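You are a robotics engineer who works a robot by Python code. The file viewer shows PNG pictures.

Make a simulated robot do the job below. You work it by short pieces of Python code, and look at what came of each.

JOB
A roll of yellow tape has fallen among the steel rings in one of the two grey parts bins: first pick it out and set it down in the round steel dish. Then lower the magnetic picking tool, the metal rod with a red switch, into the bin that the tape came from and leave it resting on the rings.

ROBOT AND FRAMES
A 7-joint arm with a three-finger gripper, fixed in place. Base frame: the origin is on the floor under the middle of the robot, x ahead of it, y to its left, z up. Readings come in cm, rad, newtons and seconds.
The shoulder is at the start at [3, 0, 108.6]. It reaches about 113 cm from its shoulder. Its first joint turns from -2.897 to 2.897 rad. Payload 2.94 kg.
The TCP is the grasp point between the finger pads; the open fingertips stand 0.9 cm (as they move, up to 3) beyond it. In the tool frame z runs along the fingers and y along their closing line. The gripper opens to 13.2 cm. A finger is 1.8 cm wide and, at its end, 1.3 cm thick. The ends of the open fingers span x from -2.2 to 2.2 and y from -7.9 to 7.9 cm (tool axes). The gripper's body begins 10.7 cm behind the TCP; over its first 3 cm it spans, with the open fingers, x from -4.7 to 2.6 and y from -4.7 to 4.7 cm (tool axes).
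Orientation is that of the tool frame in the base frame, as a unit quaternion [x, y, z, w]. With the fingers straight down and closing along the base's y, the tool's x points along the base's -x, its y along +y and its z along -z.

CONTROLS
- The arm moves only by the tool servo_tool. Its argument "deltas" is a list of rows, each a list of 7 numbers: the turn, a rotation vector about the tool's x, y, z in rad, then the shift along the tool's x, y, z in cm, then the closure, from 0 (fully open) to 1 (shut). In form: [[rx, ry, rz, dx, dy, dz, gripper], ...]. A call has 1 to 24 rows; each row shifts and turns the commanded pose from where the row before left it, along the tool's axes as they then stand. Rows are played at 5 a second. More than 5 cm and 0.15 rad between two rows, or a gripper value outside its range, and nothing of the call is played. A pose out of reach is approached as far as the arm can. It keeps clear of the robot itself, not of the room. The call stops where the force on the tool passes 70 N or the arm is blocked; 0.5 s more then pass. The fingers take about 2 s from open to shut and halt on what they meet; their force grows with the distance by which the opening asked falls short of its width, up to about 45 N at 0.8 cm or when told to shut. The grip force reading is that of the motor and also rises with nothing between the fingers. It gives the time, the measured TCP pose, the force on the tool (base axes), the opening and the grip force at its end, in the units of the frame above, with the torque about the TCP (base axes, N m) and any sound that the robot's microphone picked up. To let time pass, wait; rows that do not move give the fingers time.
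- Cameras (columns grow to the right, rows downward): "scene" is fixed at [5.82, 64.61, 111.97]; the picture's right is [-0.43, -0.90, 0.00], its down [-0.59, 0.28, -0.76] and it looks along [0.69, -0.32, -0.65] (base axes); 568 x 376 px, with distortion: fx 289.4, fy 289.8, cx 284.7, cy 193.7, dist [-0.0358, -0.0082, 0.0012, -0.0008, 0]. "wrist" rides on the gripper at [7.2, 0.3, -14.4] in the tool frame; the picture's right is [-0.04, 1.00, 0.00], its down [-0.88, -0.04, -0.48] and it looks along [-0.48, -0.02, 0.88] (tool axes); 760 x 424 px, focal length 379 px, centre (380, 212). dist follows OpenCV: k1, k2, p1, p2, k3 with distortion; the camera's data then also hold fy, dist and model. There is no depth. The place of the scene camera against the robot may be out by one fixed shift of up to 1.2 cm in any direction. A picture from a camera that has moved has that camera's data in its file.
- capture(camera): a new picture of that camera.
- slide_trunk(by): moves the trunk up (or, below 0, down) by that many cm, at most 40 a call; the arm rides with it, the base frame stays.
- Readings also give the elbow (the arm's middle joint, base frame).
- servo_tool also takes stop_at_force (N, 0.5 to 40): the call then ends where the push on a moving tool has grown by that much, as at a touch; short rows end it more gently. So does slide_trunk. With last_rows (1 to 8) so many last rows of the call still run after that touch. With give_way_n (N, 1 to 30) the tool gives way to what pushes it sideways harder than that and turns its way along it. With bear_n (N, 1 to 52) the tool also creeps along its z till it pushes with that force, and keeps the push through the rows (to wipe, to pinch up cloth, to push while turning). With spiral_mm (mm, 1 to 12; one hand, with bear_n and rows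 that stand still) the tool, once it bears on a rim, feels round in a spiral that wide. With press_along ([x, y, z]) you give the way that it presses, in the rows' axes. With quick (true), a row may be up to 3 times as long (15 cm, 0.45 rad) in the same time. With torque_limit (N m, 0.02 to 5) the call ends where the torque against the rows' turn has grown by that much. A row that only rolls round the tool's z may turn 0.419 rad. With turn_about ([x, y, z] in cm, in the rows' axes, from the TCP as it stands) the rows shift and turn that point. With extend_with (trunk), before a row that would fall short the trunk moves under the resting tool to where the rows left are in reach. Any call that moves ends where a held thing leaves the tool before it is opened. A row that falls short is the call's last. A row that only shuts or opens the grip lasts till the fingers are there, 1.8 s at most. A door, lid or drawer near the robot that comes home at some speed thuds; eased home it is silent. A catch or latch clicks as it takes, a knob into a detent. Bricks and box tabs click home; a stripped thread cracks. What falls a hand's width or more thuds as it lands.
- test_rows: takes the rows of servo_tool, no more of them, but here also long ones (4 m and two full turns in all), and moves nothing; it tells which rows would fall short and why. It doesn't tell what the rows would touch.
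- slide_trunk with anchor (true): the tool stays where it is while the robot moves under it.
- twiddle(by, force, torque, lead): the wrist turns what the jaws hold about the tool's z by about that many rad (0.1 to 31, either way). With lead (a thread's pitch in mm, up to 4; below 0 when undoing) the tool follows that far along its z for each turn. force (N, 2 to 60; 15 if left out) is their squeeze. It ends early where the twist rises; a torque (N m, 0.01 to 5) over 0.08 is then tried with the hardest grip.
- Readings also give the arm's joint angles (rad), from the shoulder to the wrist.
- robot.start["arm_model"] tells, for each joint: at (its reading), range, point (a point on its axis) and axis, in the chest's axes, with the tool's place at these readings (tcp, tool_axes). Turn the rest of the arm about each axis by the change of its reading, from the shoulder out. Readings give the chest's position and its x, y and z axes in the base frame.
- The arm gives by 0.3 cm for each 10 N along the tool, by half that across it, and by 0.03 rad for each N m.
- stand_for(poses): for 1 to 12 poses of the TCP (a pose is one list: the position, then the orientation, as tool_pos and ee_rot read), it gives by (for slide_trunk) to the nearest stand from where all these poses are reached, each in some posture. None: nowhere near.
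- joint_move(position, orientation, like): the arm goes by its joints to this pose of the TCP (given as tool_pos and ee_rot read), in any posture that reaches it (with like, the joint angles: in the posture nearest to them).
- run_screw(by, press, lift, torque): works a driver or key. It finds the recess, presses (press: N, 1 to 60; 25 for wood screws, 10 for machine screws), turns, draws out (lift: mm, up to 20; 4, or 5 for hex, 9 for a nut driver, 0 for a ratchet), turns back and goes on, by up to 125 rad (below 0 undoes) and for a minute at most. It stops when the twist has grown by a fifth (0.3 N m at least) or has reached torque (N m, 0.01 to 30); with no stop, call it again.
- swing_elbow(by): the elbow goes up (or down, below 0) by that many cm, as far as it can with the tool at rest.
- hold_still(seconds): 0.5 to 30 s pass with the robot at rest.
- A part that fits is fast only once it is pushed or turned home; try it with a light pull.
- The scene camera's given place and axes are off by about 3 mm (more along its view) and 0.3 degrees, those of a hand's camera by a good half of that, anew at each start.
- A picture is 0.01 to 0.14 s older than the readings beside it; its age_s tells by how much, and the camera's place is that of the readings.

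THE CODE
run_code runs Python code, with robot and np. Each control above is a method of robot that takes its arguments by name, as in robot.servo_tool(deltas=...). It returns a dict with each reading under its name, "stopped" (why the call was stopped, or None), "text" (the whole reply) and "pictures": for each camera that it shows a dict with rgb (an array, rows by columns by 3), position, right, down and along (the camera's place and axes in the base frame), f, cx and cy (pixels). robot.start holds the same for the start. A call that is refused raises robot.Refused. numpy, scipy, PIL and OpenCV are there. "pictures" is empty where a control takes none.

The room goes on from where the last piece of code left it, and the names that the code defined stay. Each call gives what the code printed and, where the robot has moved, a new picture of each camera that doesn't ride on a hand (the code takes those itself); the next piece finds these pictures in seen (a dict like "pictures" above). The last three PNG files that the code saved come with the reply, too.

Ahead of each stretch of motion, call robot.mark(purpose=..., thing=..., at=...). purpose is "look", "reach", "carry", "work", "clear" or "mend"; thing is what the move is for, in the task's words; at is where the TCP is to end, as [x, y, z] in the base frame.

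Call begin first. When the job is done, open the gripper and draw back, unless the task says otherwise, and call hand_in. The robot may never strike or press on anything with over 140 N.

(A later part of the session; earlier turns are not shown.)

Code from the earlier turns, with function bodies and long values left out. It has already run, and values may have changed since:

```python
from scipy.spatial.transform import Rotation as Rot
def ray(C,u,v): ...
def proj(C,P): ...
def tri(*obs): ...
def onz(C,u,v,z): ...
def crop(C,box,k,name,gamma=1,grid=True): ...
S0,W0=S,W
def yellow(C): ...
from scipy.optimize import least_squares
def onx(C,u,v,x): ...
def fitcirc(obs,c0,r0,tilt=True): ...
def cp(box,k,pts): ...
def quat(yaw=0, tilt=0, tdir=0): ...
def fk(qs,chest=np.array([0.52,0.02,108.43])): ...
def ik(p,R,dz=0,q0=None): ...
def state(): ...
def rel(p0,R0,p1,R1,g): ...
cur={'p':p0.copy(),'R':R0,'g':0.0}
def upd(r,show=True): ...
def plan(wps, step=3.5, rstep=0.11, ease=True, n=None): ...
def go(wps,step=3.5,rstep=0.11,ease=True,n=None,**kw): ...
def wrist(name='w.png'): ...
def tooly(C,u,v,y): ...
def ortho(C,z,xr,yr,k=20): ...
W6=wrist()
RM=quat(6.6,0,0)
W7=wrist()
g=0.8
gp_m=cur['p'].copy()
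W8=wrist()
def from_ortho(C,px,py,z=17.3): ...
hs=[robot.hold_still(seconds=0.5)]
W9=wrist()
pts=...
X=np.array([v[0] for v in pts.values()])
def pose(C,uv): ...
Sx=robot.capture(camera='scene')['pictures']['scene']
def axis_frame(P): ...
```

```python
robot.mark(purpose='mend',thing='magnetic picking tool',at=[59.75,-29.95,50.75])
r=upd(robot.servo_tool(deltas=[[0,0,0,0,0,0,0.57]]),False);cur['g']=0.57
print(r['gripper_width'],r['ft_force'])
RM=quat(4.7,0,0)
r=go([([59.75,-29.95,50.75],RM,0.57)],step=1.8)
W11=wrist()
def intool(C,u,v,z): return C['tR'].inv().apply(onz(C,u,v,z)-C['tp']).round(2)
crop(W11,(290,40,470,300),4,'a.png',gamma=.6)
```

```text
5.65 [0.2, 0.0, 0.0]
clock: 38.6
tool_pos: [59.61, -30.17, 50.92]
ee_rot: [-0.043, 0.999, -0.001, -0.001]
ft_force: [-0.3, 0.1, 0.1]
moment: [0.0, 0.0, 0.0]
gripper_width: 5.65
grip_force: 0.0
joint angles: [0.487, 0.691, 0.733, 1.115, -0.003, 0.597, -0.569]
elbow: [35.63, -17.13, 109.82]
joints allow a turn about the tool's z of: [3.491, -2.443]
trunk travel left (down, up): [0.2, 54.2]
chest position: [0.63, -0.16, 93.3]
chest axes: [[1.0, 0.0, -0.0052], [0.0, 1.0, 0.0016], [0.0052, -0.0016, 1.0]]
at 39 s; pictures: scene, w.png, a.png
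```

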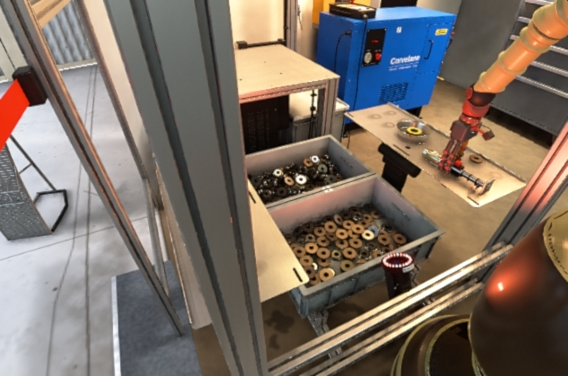

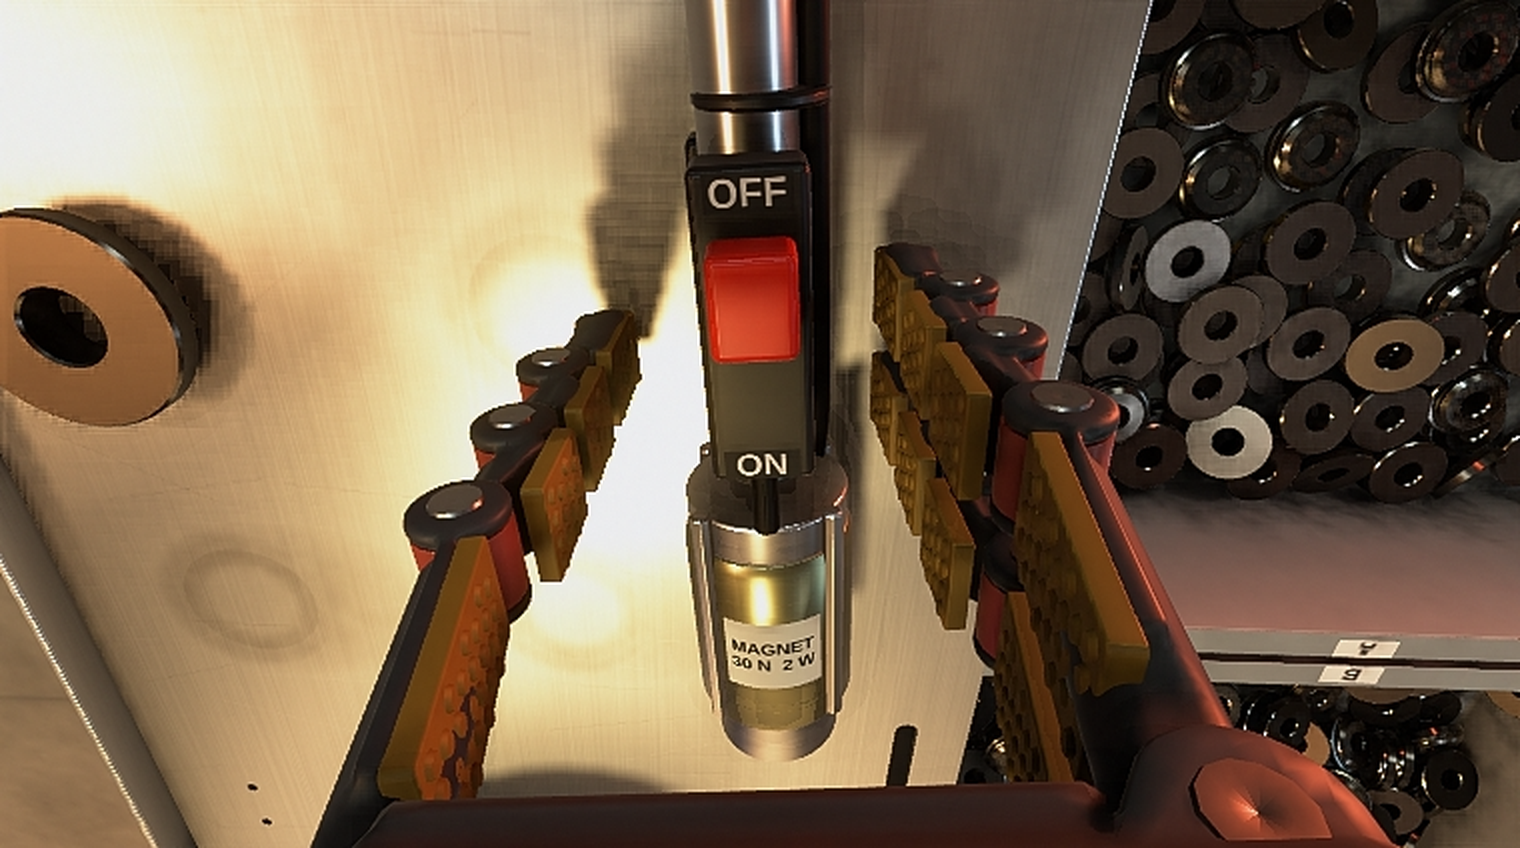

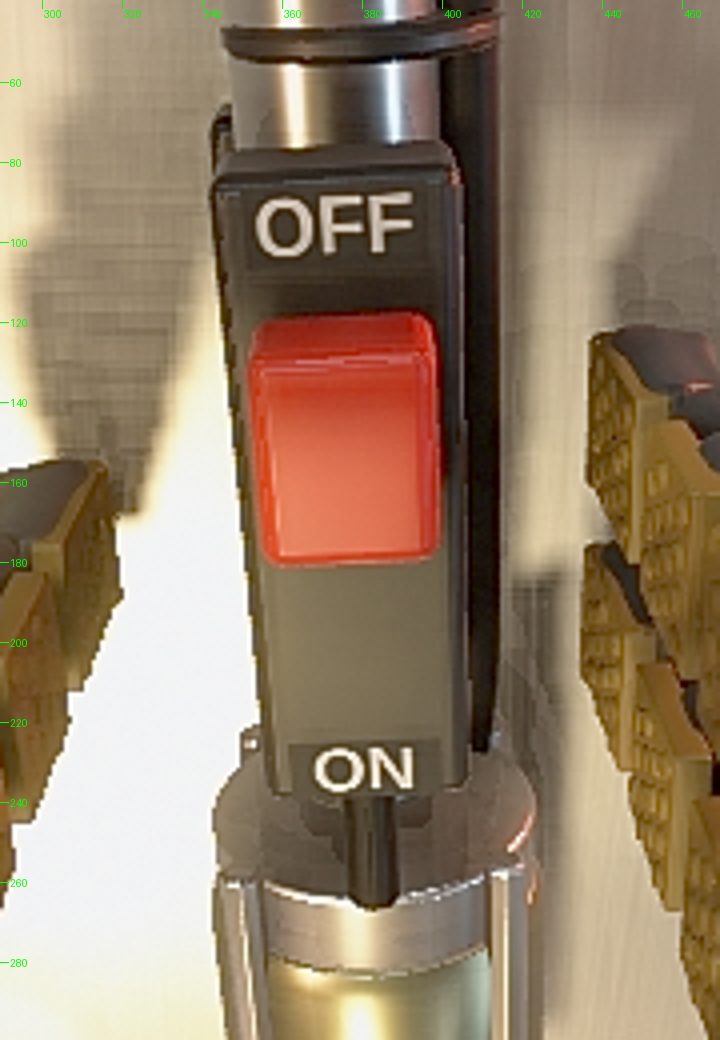

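```python
print('head back',intool(W11,343,243,49.1),intool(W11,423,241,49.1))
print('slider front',intool(W11,356,180,53.2),intool(W11,398,179,53.2))
print('housing',intool(W11,342.5,85,51.5),intool(W11,404.5,83,51.5),intool(W11,357.5,237,51.5),intool(W11,406,236,51.5))
print('rod',intool(W11,347,62,49.2),intool(W11,399.5,60,49.2),'cable',intool(W11,414,150,48.8))
print('tips',tooly(W11,316,155,-2.82),tooly(W11,320,188,-2.82),tooly(W11,437,124,2.82),tooly(W11,435,207,2.82))
```

```text
head back [-3.39 -1.85  1.82] [-3.45  2.22  1.81]
slider front [ 1.83 -0.58 -2.28] [ 1.81  0.88 -2.28]
housing [ 4.73 -0.94 -0.57] [ 4.71  1.25 -0.57] [-1.56 -0.86 -0.58] [-1.6   1.23 -0.59]
rod [ 5.21 -0.91  1.73] [5.19 1.18 1.73] cable [1.3  1.78 2.12]
tips [ 1.03 -2.82  2.74] [-0.66 -2.82  2.66] [2.41 2.82 2.26] [-1.69  2.82  2.13]
at 39 s; pictures: none, as the robot has not moved
```

```python
robot.mark(purpose='mend',thing='magnetic picking tool',at=[59.8,-30.0,50.8])
r=upd(robot.servo_tool(deltas=[[0,0,0,-0.15,0.15,0.1,0.66],[0,0,0,0,0,0,1.0]]));cur['g']=g=1.0
W12=wrist('w2.png');gp_m=cur['p'].copy();gR_m=cur['R']
robot.mark(purpose='carry',thing='magnetic picking tool',at=[69.7,13.5,21.8])
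r=go([([59.9,-29.7,56.5],RM,g)],step=1.6)
W13=wrist()
```

```text
clock: 39.8
tool_pos: [59.93, -29.96, 50.77]
ee_rot: [-0.043, 0.999, -0.002, 0.001]
ft_force: [0.6, 1.4, 0.0]
moment: [-0.05, -0.01, 0.04]
gripper_width: 2.96
grip_force: 36.0
joint angles: [0.485, 0.691, 0.735, 1.117, -0.002, 0.59, -0.569]
elbow: [35.72, -17.04, 109.35]
joints allow a turn about the tool's z of: [3.491, -2.443]
trunk travel left (down, up): [0.2, 54.2]
chest position: [0.64, -0.15, 93.29]
chest axes: [[1.0, 0.0001, -0.0054], [-0.0001, 1.0, 0.0015], [0.0054, -0.0015, 1.0]]
clock: 41.5
tool_pos: [59.76, -29.75, 56.36]
ee_rot: [-0.042, 0.999, 0.003, -0.003]
ft_force: [0.0, 0.2, -8.4]
moment: [0.04, -0.03, 0.0]
gripper_width: 2.93
grip_force: 44.4
joint angles: [0.483, 0.593, 0.714, 1.173, 0.003, 0.665, -0.569]
elbow: [34.09, -16.21, 113.6]
joints allow a turn about the tool's z of: [3.491, -2.443]
trunk travel left (down, up): [0.2, 54.2]
chest position: [0.63, -0.11, 93.35]
chest axes: [[1.0, 0.0, -0.0061], [0.0, 1.0, 0.002], [0.0061, -0.002, 1.0]]
at 41 s; pictures: scene, w2.png, w.png
```

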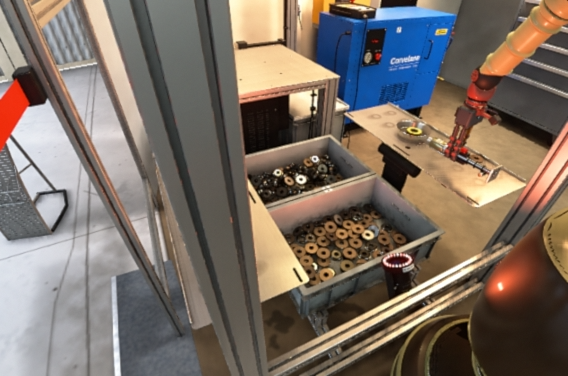

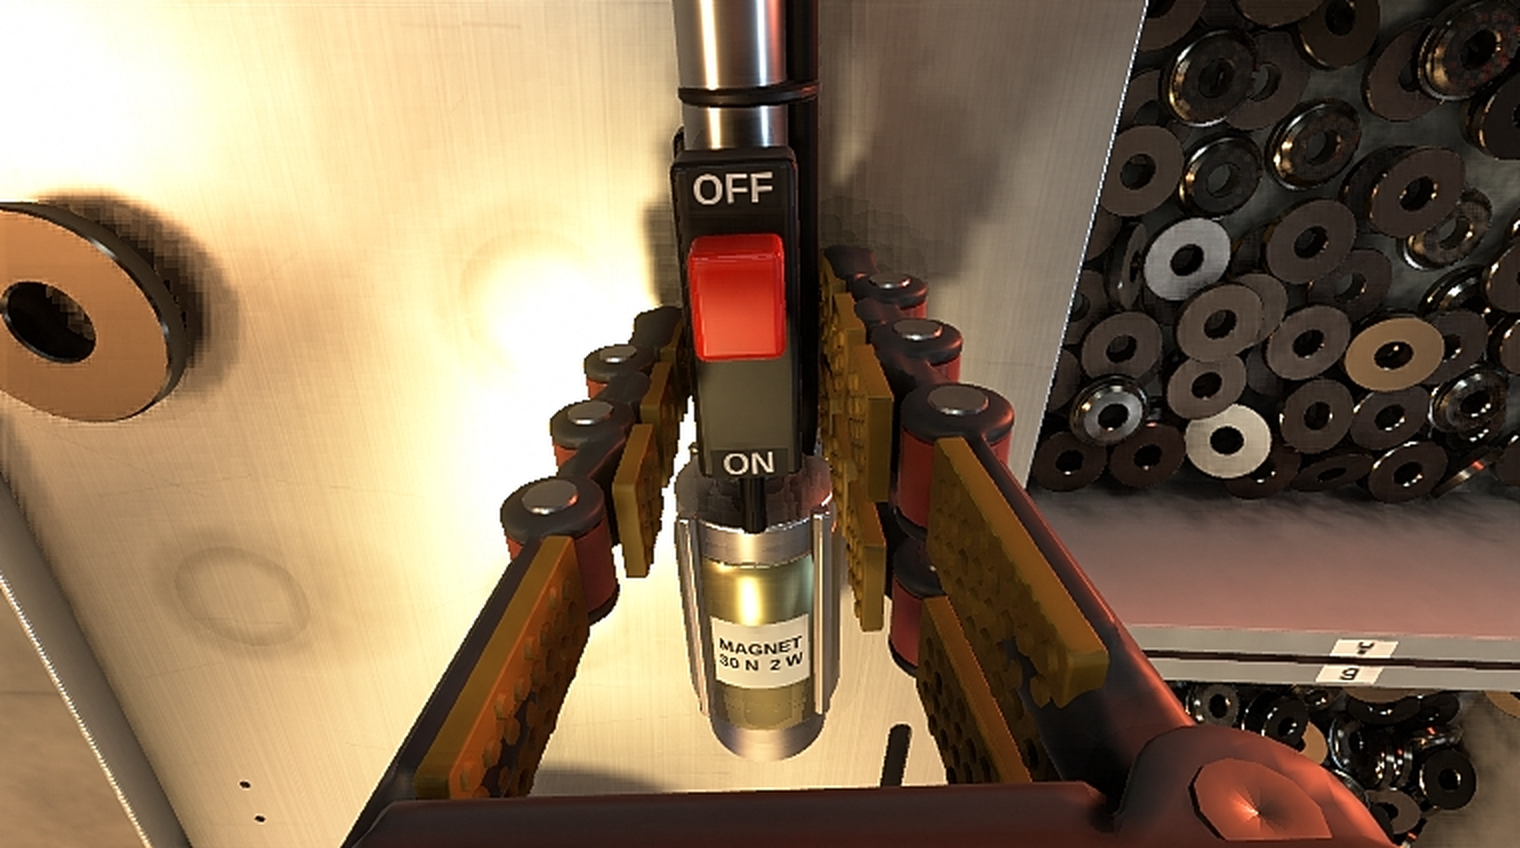

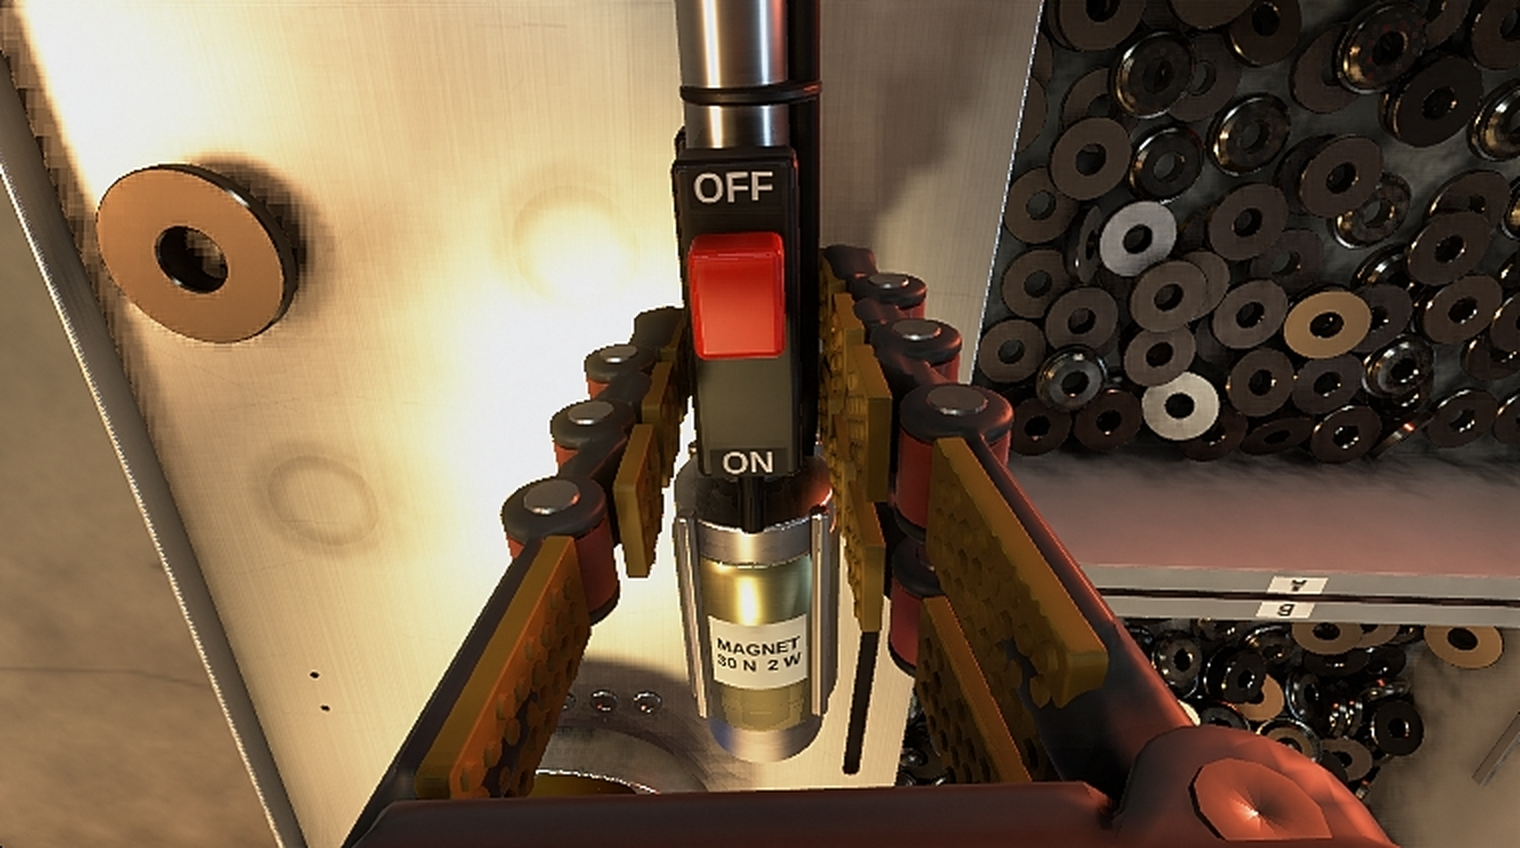

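```python
RB=quat(-92,0,0)
robot.mark(purpose='carry',thing='magnetic picking tool',at=[64.15,11.3,21.6])
r=go([([61,-16,57],quat(-18,0,0),g),([63.3,2,49.5],quat(-58,0,0),g),([64.1,10.5,37],quat(-87,0,0),g),([64.15,11.3,26],RB,g)],step=3.3,rstep=0.115)
W14=wrist()
```

```text
clock: 46.8
tool_pos: [64.52, 11.41, 26.18]
ee_rot: [0.721, 0.693, 0.0, 0.004]
ft_force: [-0.4, 0.3, -8.0]
moment: [-0.04, 0.0, 0.03]
gripper_width: 2.93
grip_force: 45.1
joint angles: [-0.185, 1.246, 0.667, 0.789, -0.012, 0.428, 1.808]
elbow: [43.3, 7.6, 89.11]
joints allow a turn about the tool's z of: [1.222, -4.712]
trunk travel left (down, up): [0.2, 54.2]
chest position: [0.66, 0.35, 93.27]
chest axes: [[1.0, 0.0, -0.0071], [0.0, 1.0, -0.0021], [0.0071, 0.0021, 1.0]]
at 47 s; pictures: scene, w.png
```

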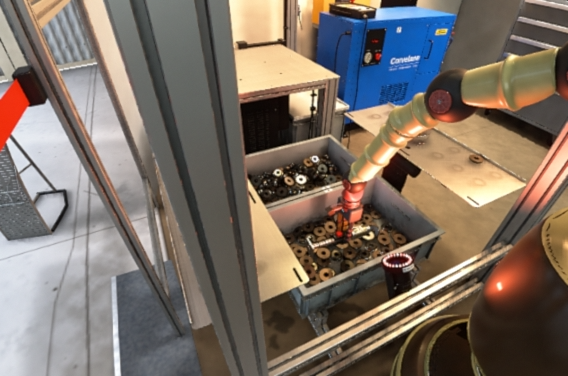

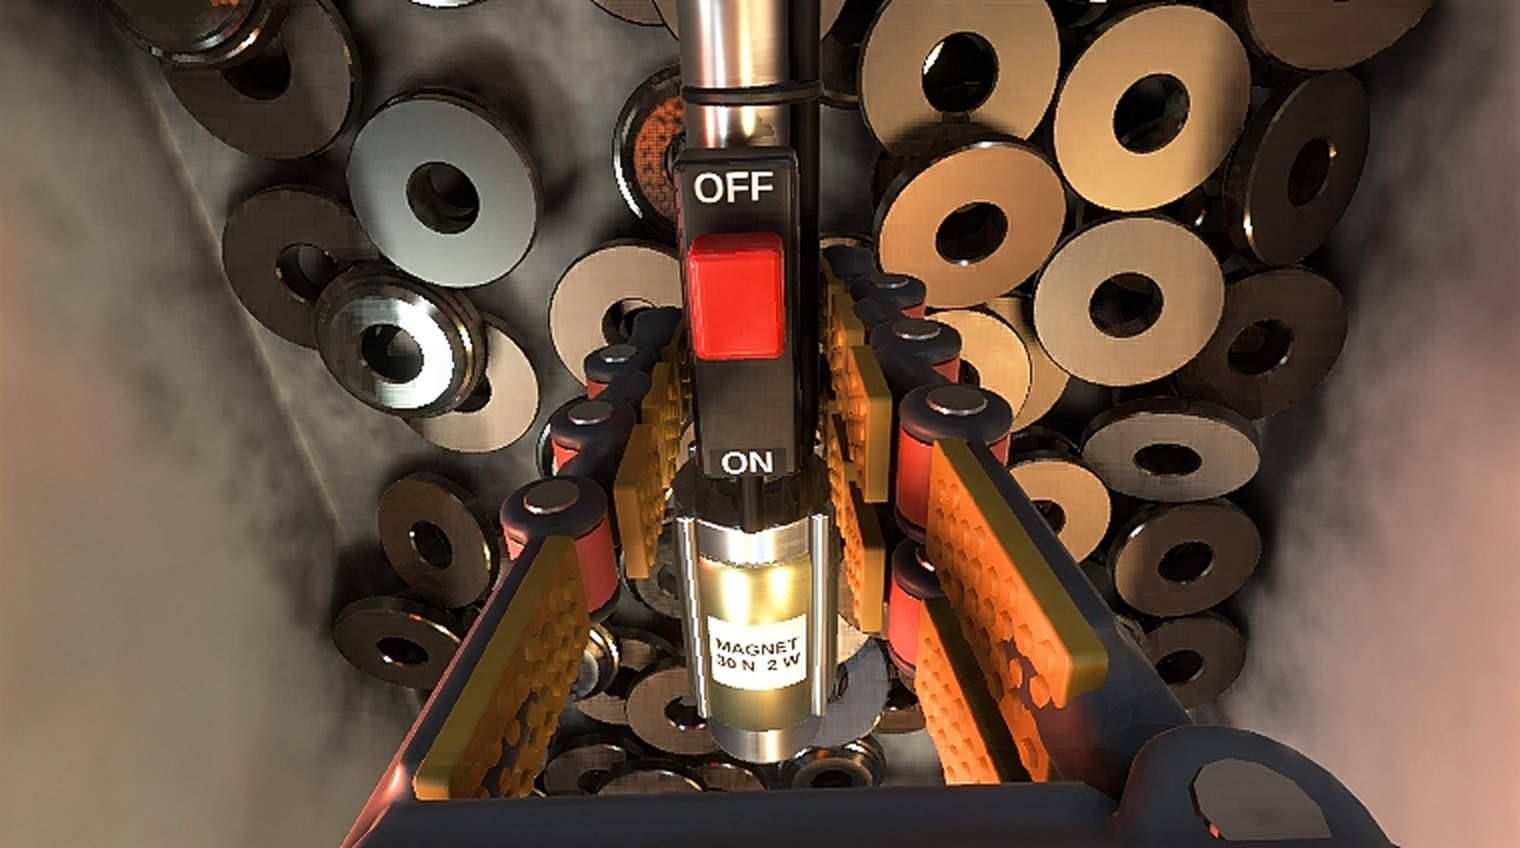

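```python
Sx=robot.capture(camera='scene')['pictures']['scene'];crop(Sx,(280,200,400,290),10,'b.png')
robot.mark(purpose='carry',thing='magnetic picking tool',at=[64.15,11.3,21.6])
r=go([([64.15,11.3,23.3],RB,g)],step=1.2,ease=False)
r=go([([64.15,11.3,20.2],RB,g)],step=0.3,ease=False,stop_at_force=8)
W15=wrist()
Sx=robot.capture(camera='scene')['pictures']['scene'];crop(Sx,(280,200,400,290),10,'a.png')
```

```text
clock: 48.0
tool_pos: [64.24, 11.22, 23.24]
ee_rot: [0.718, 0.696, 0.001, 0.001]
ft_force: [0.3, -0.2, -7.6]
moment: [-0.07, -0.01, -0.01]
gripper_width: 2.93
grip_force: 45.5
joint angles: [-0.182, 1.33, 0.641, 0.737, 0.0, 0.426, 1.785]
elbow: [42.71, 7.54, 86.16]
joints allow a turn about the tool's z of: [1.222, -4.712]
trunk travel left (down, up): [0.2, 54.2]
chest position: [0.66, 0.35, 93.27]
chest axes: [[1.0, 0.0, -0.0071], [0.0, 1.0, -0.0021], [0.0071, 0.0021, 1.0]]
clock: 49.8
tool_pos: [64.11, 11.34, 21.99]
ee_rot: [0.719, 0.695, 0.001, -0.002]
ft_force: [1.1, 0.7, -4.1]
moment: [0.09, -0.05, -0.02]
gripper_width: 2.93
grip_force: 45.0
joint angles: [-0.18, 1.368, 0.625, 0.71, 0.01, 0.431, 1.773]
elbow: [42.94, 7.56, 85.01]
joints allow a turn about the tool's z of: [1.222, -4.712]
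trunk travel left (down, up): [0.2, 54.2]
chest position: [0.62, 0.34, 93.27]
chest axes: [[1.0, 0.0, -0.0067], [0.0, 1.0, -0.002], [0.0067, 0.002, 1.0]]
stopped in row 7: the force on the tool changed by as much as was asked; the commanded pose now lies on the row's line, as far along as the tool got
at 50 s; pictures: scene, b.png, w.png, a.png
```

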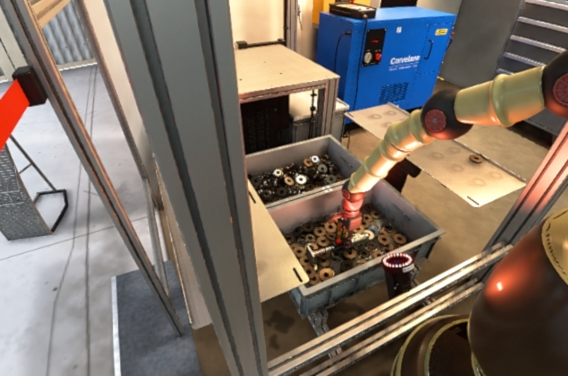

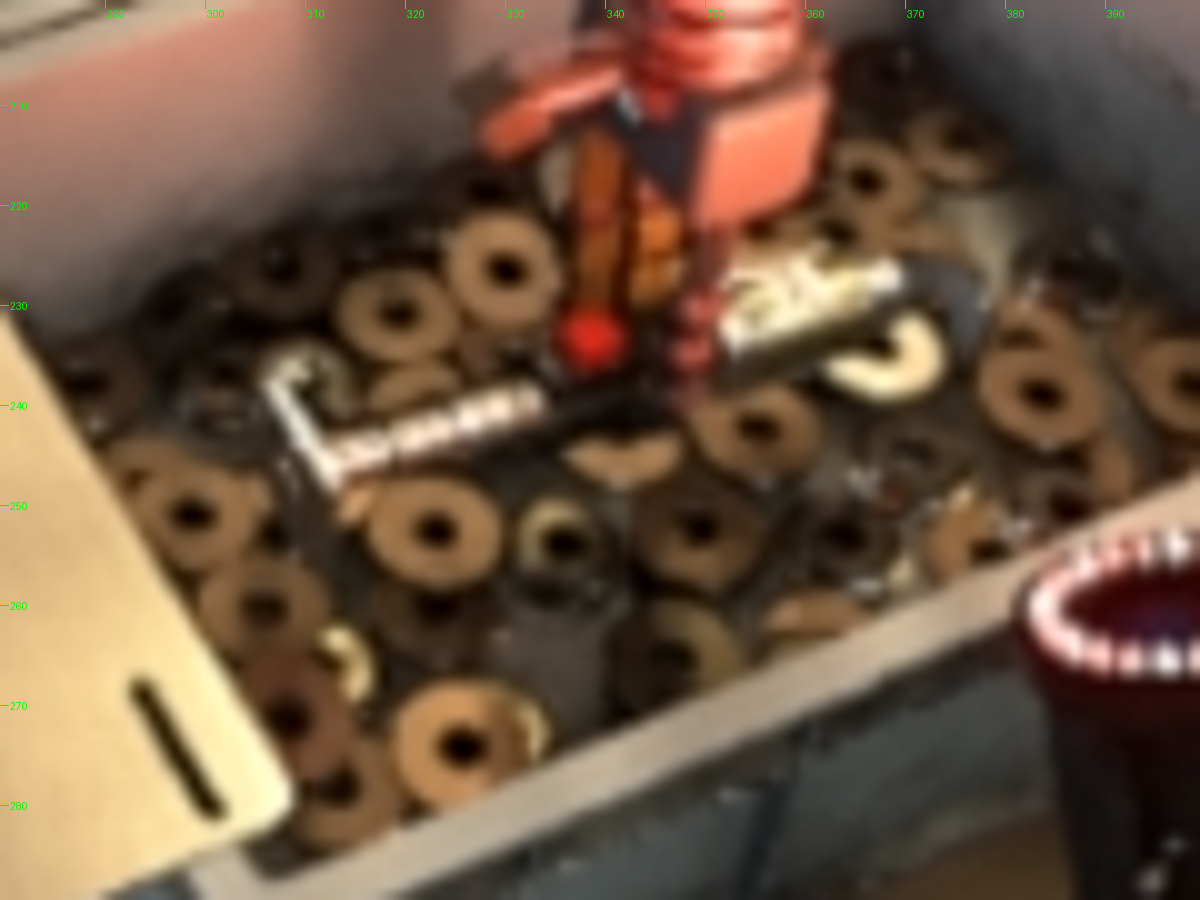

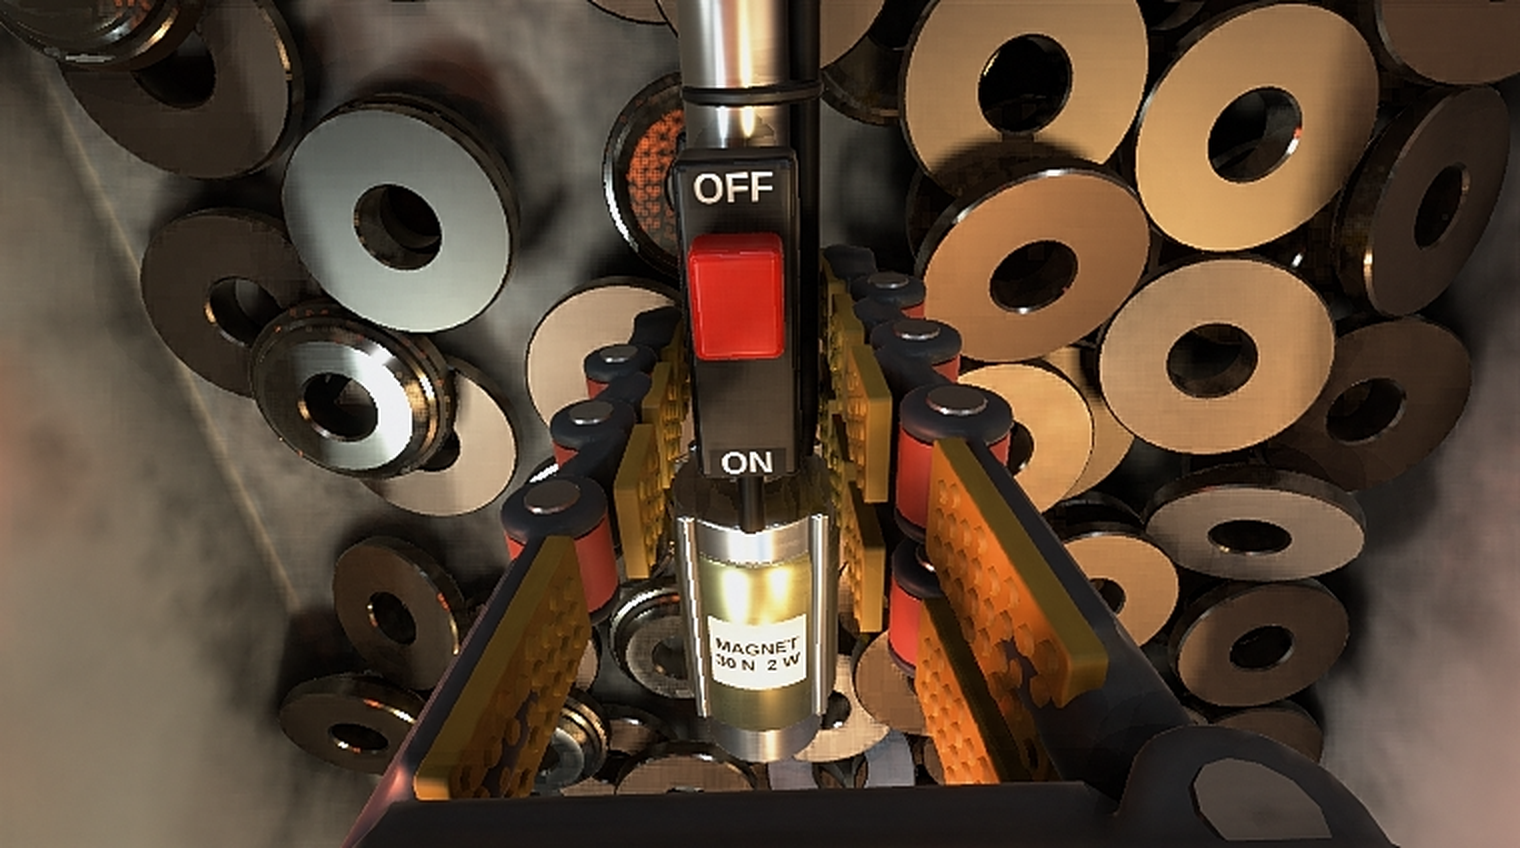

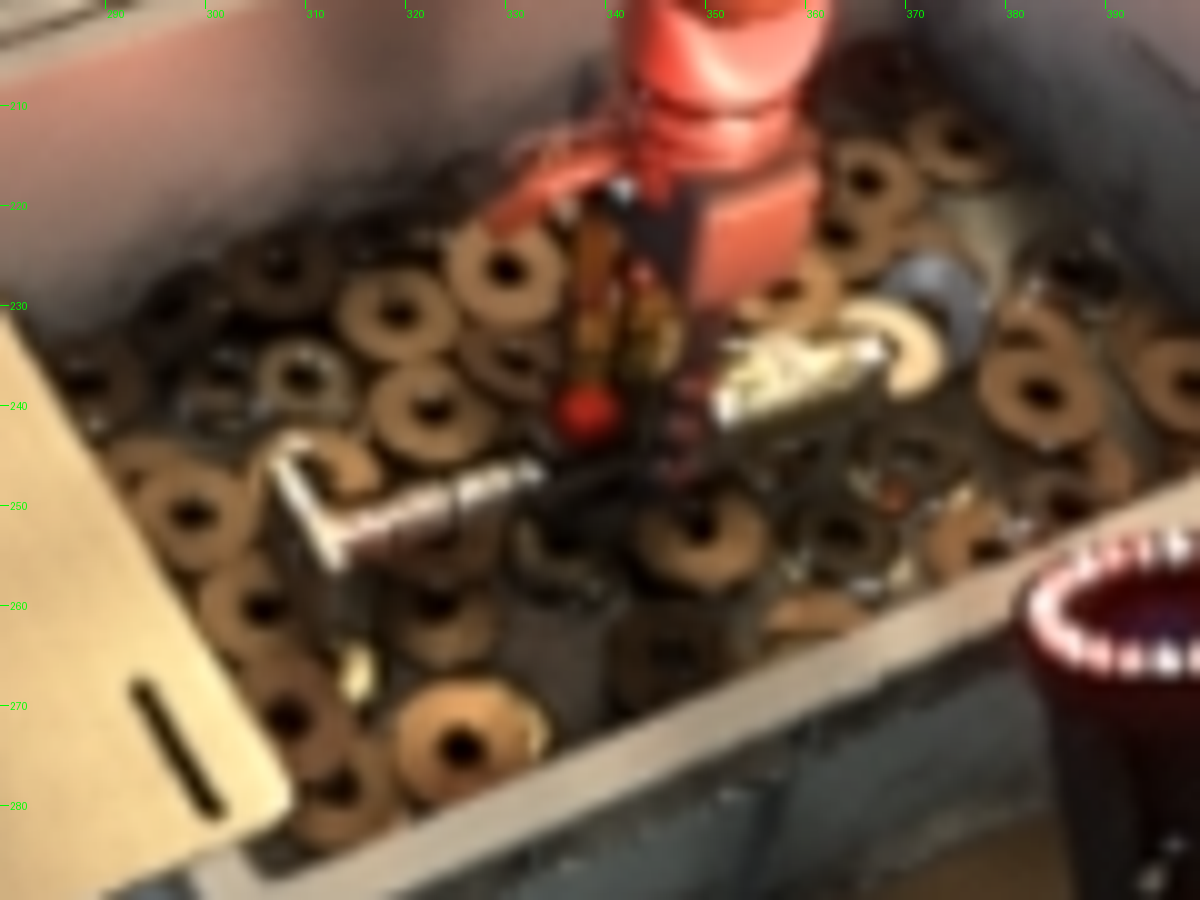

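```python
ims=[robot.capture(camera='scene')['pictures']['scene'] for i in range(6)]
Sb=dict(ims[0]);Sb['rgb']=np.mean([i['rgb'] for i in ims],0).astype(np.uint8)
crop(Sb,(290,230,345,280),22,'a.png',gamma=.6)
print('f',onz(S0,305.5,260.2,18.0),'e',onz(S0,323,252.6,17.8),'c',onz(S0,311,247.3,17.8))
for z in (22.5,23.2,23.9): print(z,onz(Sb,306.5,245,z),onz(Sb,312.8,256,z))
print('slider',onz(Sb,338,240.7,24.2),'expected',cur['p']+cur['R'].apply([2.8,-0.25,-2.2]))
print(proj(S0,[[62,26.5,18],[67,26.5,18],[62,26.5,23],[67,26.5,23],[64.49,27.54,18.02],[64.96,19.59,17.8]]))
```

```text
f [65.09 27.54 18.  ] e [65.46 19.28 17.8 ] c [69.92 22.35 17.8 ]
22.5 [68.48 25.5  22.5 ] [62.77 25.88 22.5 ]
23.2 [67.99 25.81 23.2 ] [62.32 26.19 23.2 ]
23.9 [67.5  26.11 23.9 ] [61.88 26.49 23.9 ]
slider [63.87 14.04 24.2 ] expected [63.95812673 14.13746003 24.20216001]
[[311.63272474 265.15812011]
 [305.50949958 255.70219944]
 [312.45199432 257.22682593]
 [306.12246251 247.72753195]
 [306.21774629 261.28552528]
 [322.97824308 253.74857345]]
at 50 s; pictures: a.png
```

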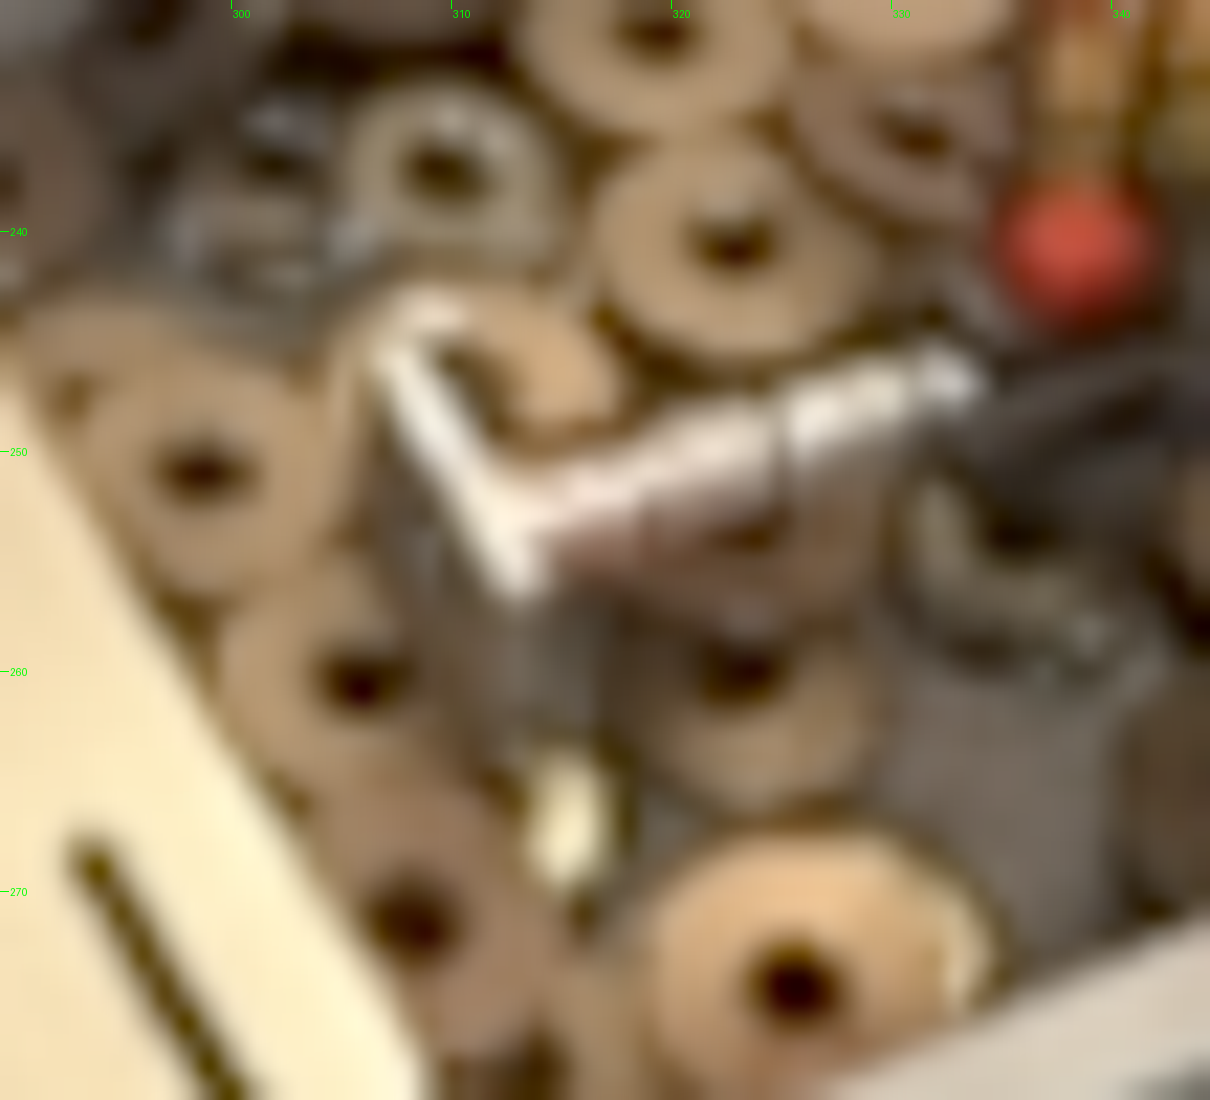

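```python
r=upd(robot.servo_tool(deltas=[[0,0,0,0,0,0.1,1.0]]*6,stop_at_force=4.5))
W16=wrist()
```

```text
clock: 50.9
tool_pos: [64.15, 11.24, 22.12]
ee_rot: [0.719, 0.695, 0.0, -0.003]
ft_force: [0.6, 1.0, -3.4]
moment: [0.06, 0.02, -0.03]
gripper_width: 2.93
grip_force: 44.8
joint angles: [-0.18, 1.37, 0.623, 0.71, 0.014, 0.433, 1.772]
elbow: [42.88, 7.27, 84.89]
joints allow a turn about the tool's z of: [1.222, -4.712]
trunk travel left (down, up): [0.2, 54.2]
chest position: [0.61, 0.34, 93.27]
chest axes: [[1.0, 0.0001, -0.0065], [-0.0001, 1.0, -0.002], [0.0065, 0.002, 1.0]]
stopped in row 3: the force on the tool changed by as much as was asked; the commanded pose now lies on the row's line, as far along as the tool got
at 51 s; pictures: scene, w.png
```

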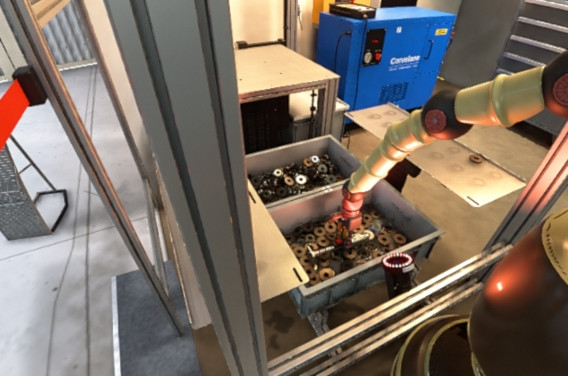

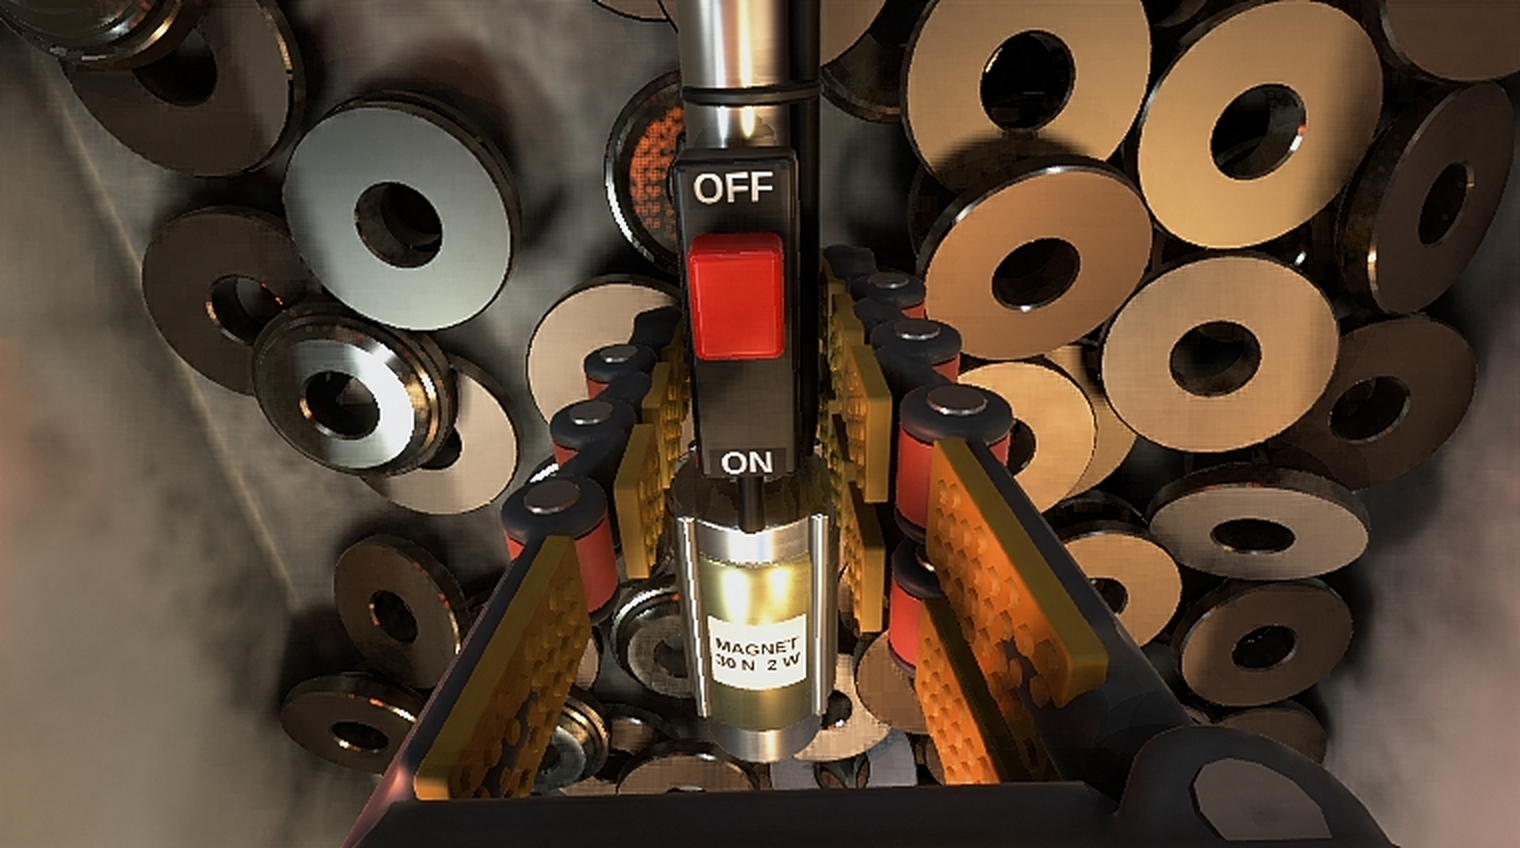

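```python
robot.mark(purpose='clear',thing='magnetic picking tool',at=[63,11.3,50])
r=upd(robot.servo_tool(deltas=[[0,0,0,0,0,0,0.64]]));cur['g']=0.64
W17=wrist('w2.png')
r=go([([64.15,11.25,28],RB,0.62),([63,13,50],RB,0.0)],step=3.0)
W18=wrist()
Sx=robot.capture(camera='scene')['pictures']['scene'];crop(Sx,(270,100,500,300),6,'a.png')
```

```text
clock: 53.4
tool_pos: [64.25, 11.34, 21.53]
ee_rot: [0.719, 0.695, -0.001, -0.002]
ft_force: [0.4, -0.4, 0.7]
mean force: [0.01, 0.25, -1.17]
moment: [0.03, 0.01, -0.01]
gripper_width: 4.76
grip_force: 0.1
joint angles: [-0.182, 1.384, 0.616, 0.702, 0.007, 0.436, 1.778]
elbow: [42.76, 7.5, 84.41]
joints allow a turn about the tool's z of: [1.222, -4.712]
trunk travel left (down, up): [0.2, 54.2]
chest position: [0.65, 0.2, 93.34]
chest axes: [[1.0, 0.0, -0.0062], [0.0, 1.0, -0.0019], [0.0062, 0.0019, 1.0]]
clock: 57.0
tool_pos: [62.47, 12.97, 50.26]
ee_rot: [0.721, 0.693, 0.002, 0.0]
ft_force: [0.1, 1.1, 0.5]
moment: [0.03, 0.0, -0.01]
gripper_width: 13.16
grip_force: 0.1
joint angles: [-0.211, 0.644, 0.749, 1.223, 0.005, 0.515, 1.817]
elbow: [38.39, 7.41, 110.88]
joints allow a turn about the tool's z of: [1.047, -4.712]
trunk travel left (down, up): [0.2, 54.2]
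chest position: [0.48, 0.16, 93.31]
chest axes: [[1.0, 0.0, -0.0055], [0.0, 1.0, -0.0019], [0.0055, 0.0019, 1.0]]
at 57 s; pictures: scene, w2.png, w.png, a.png
```

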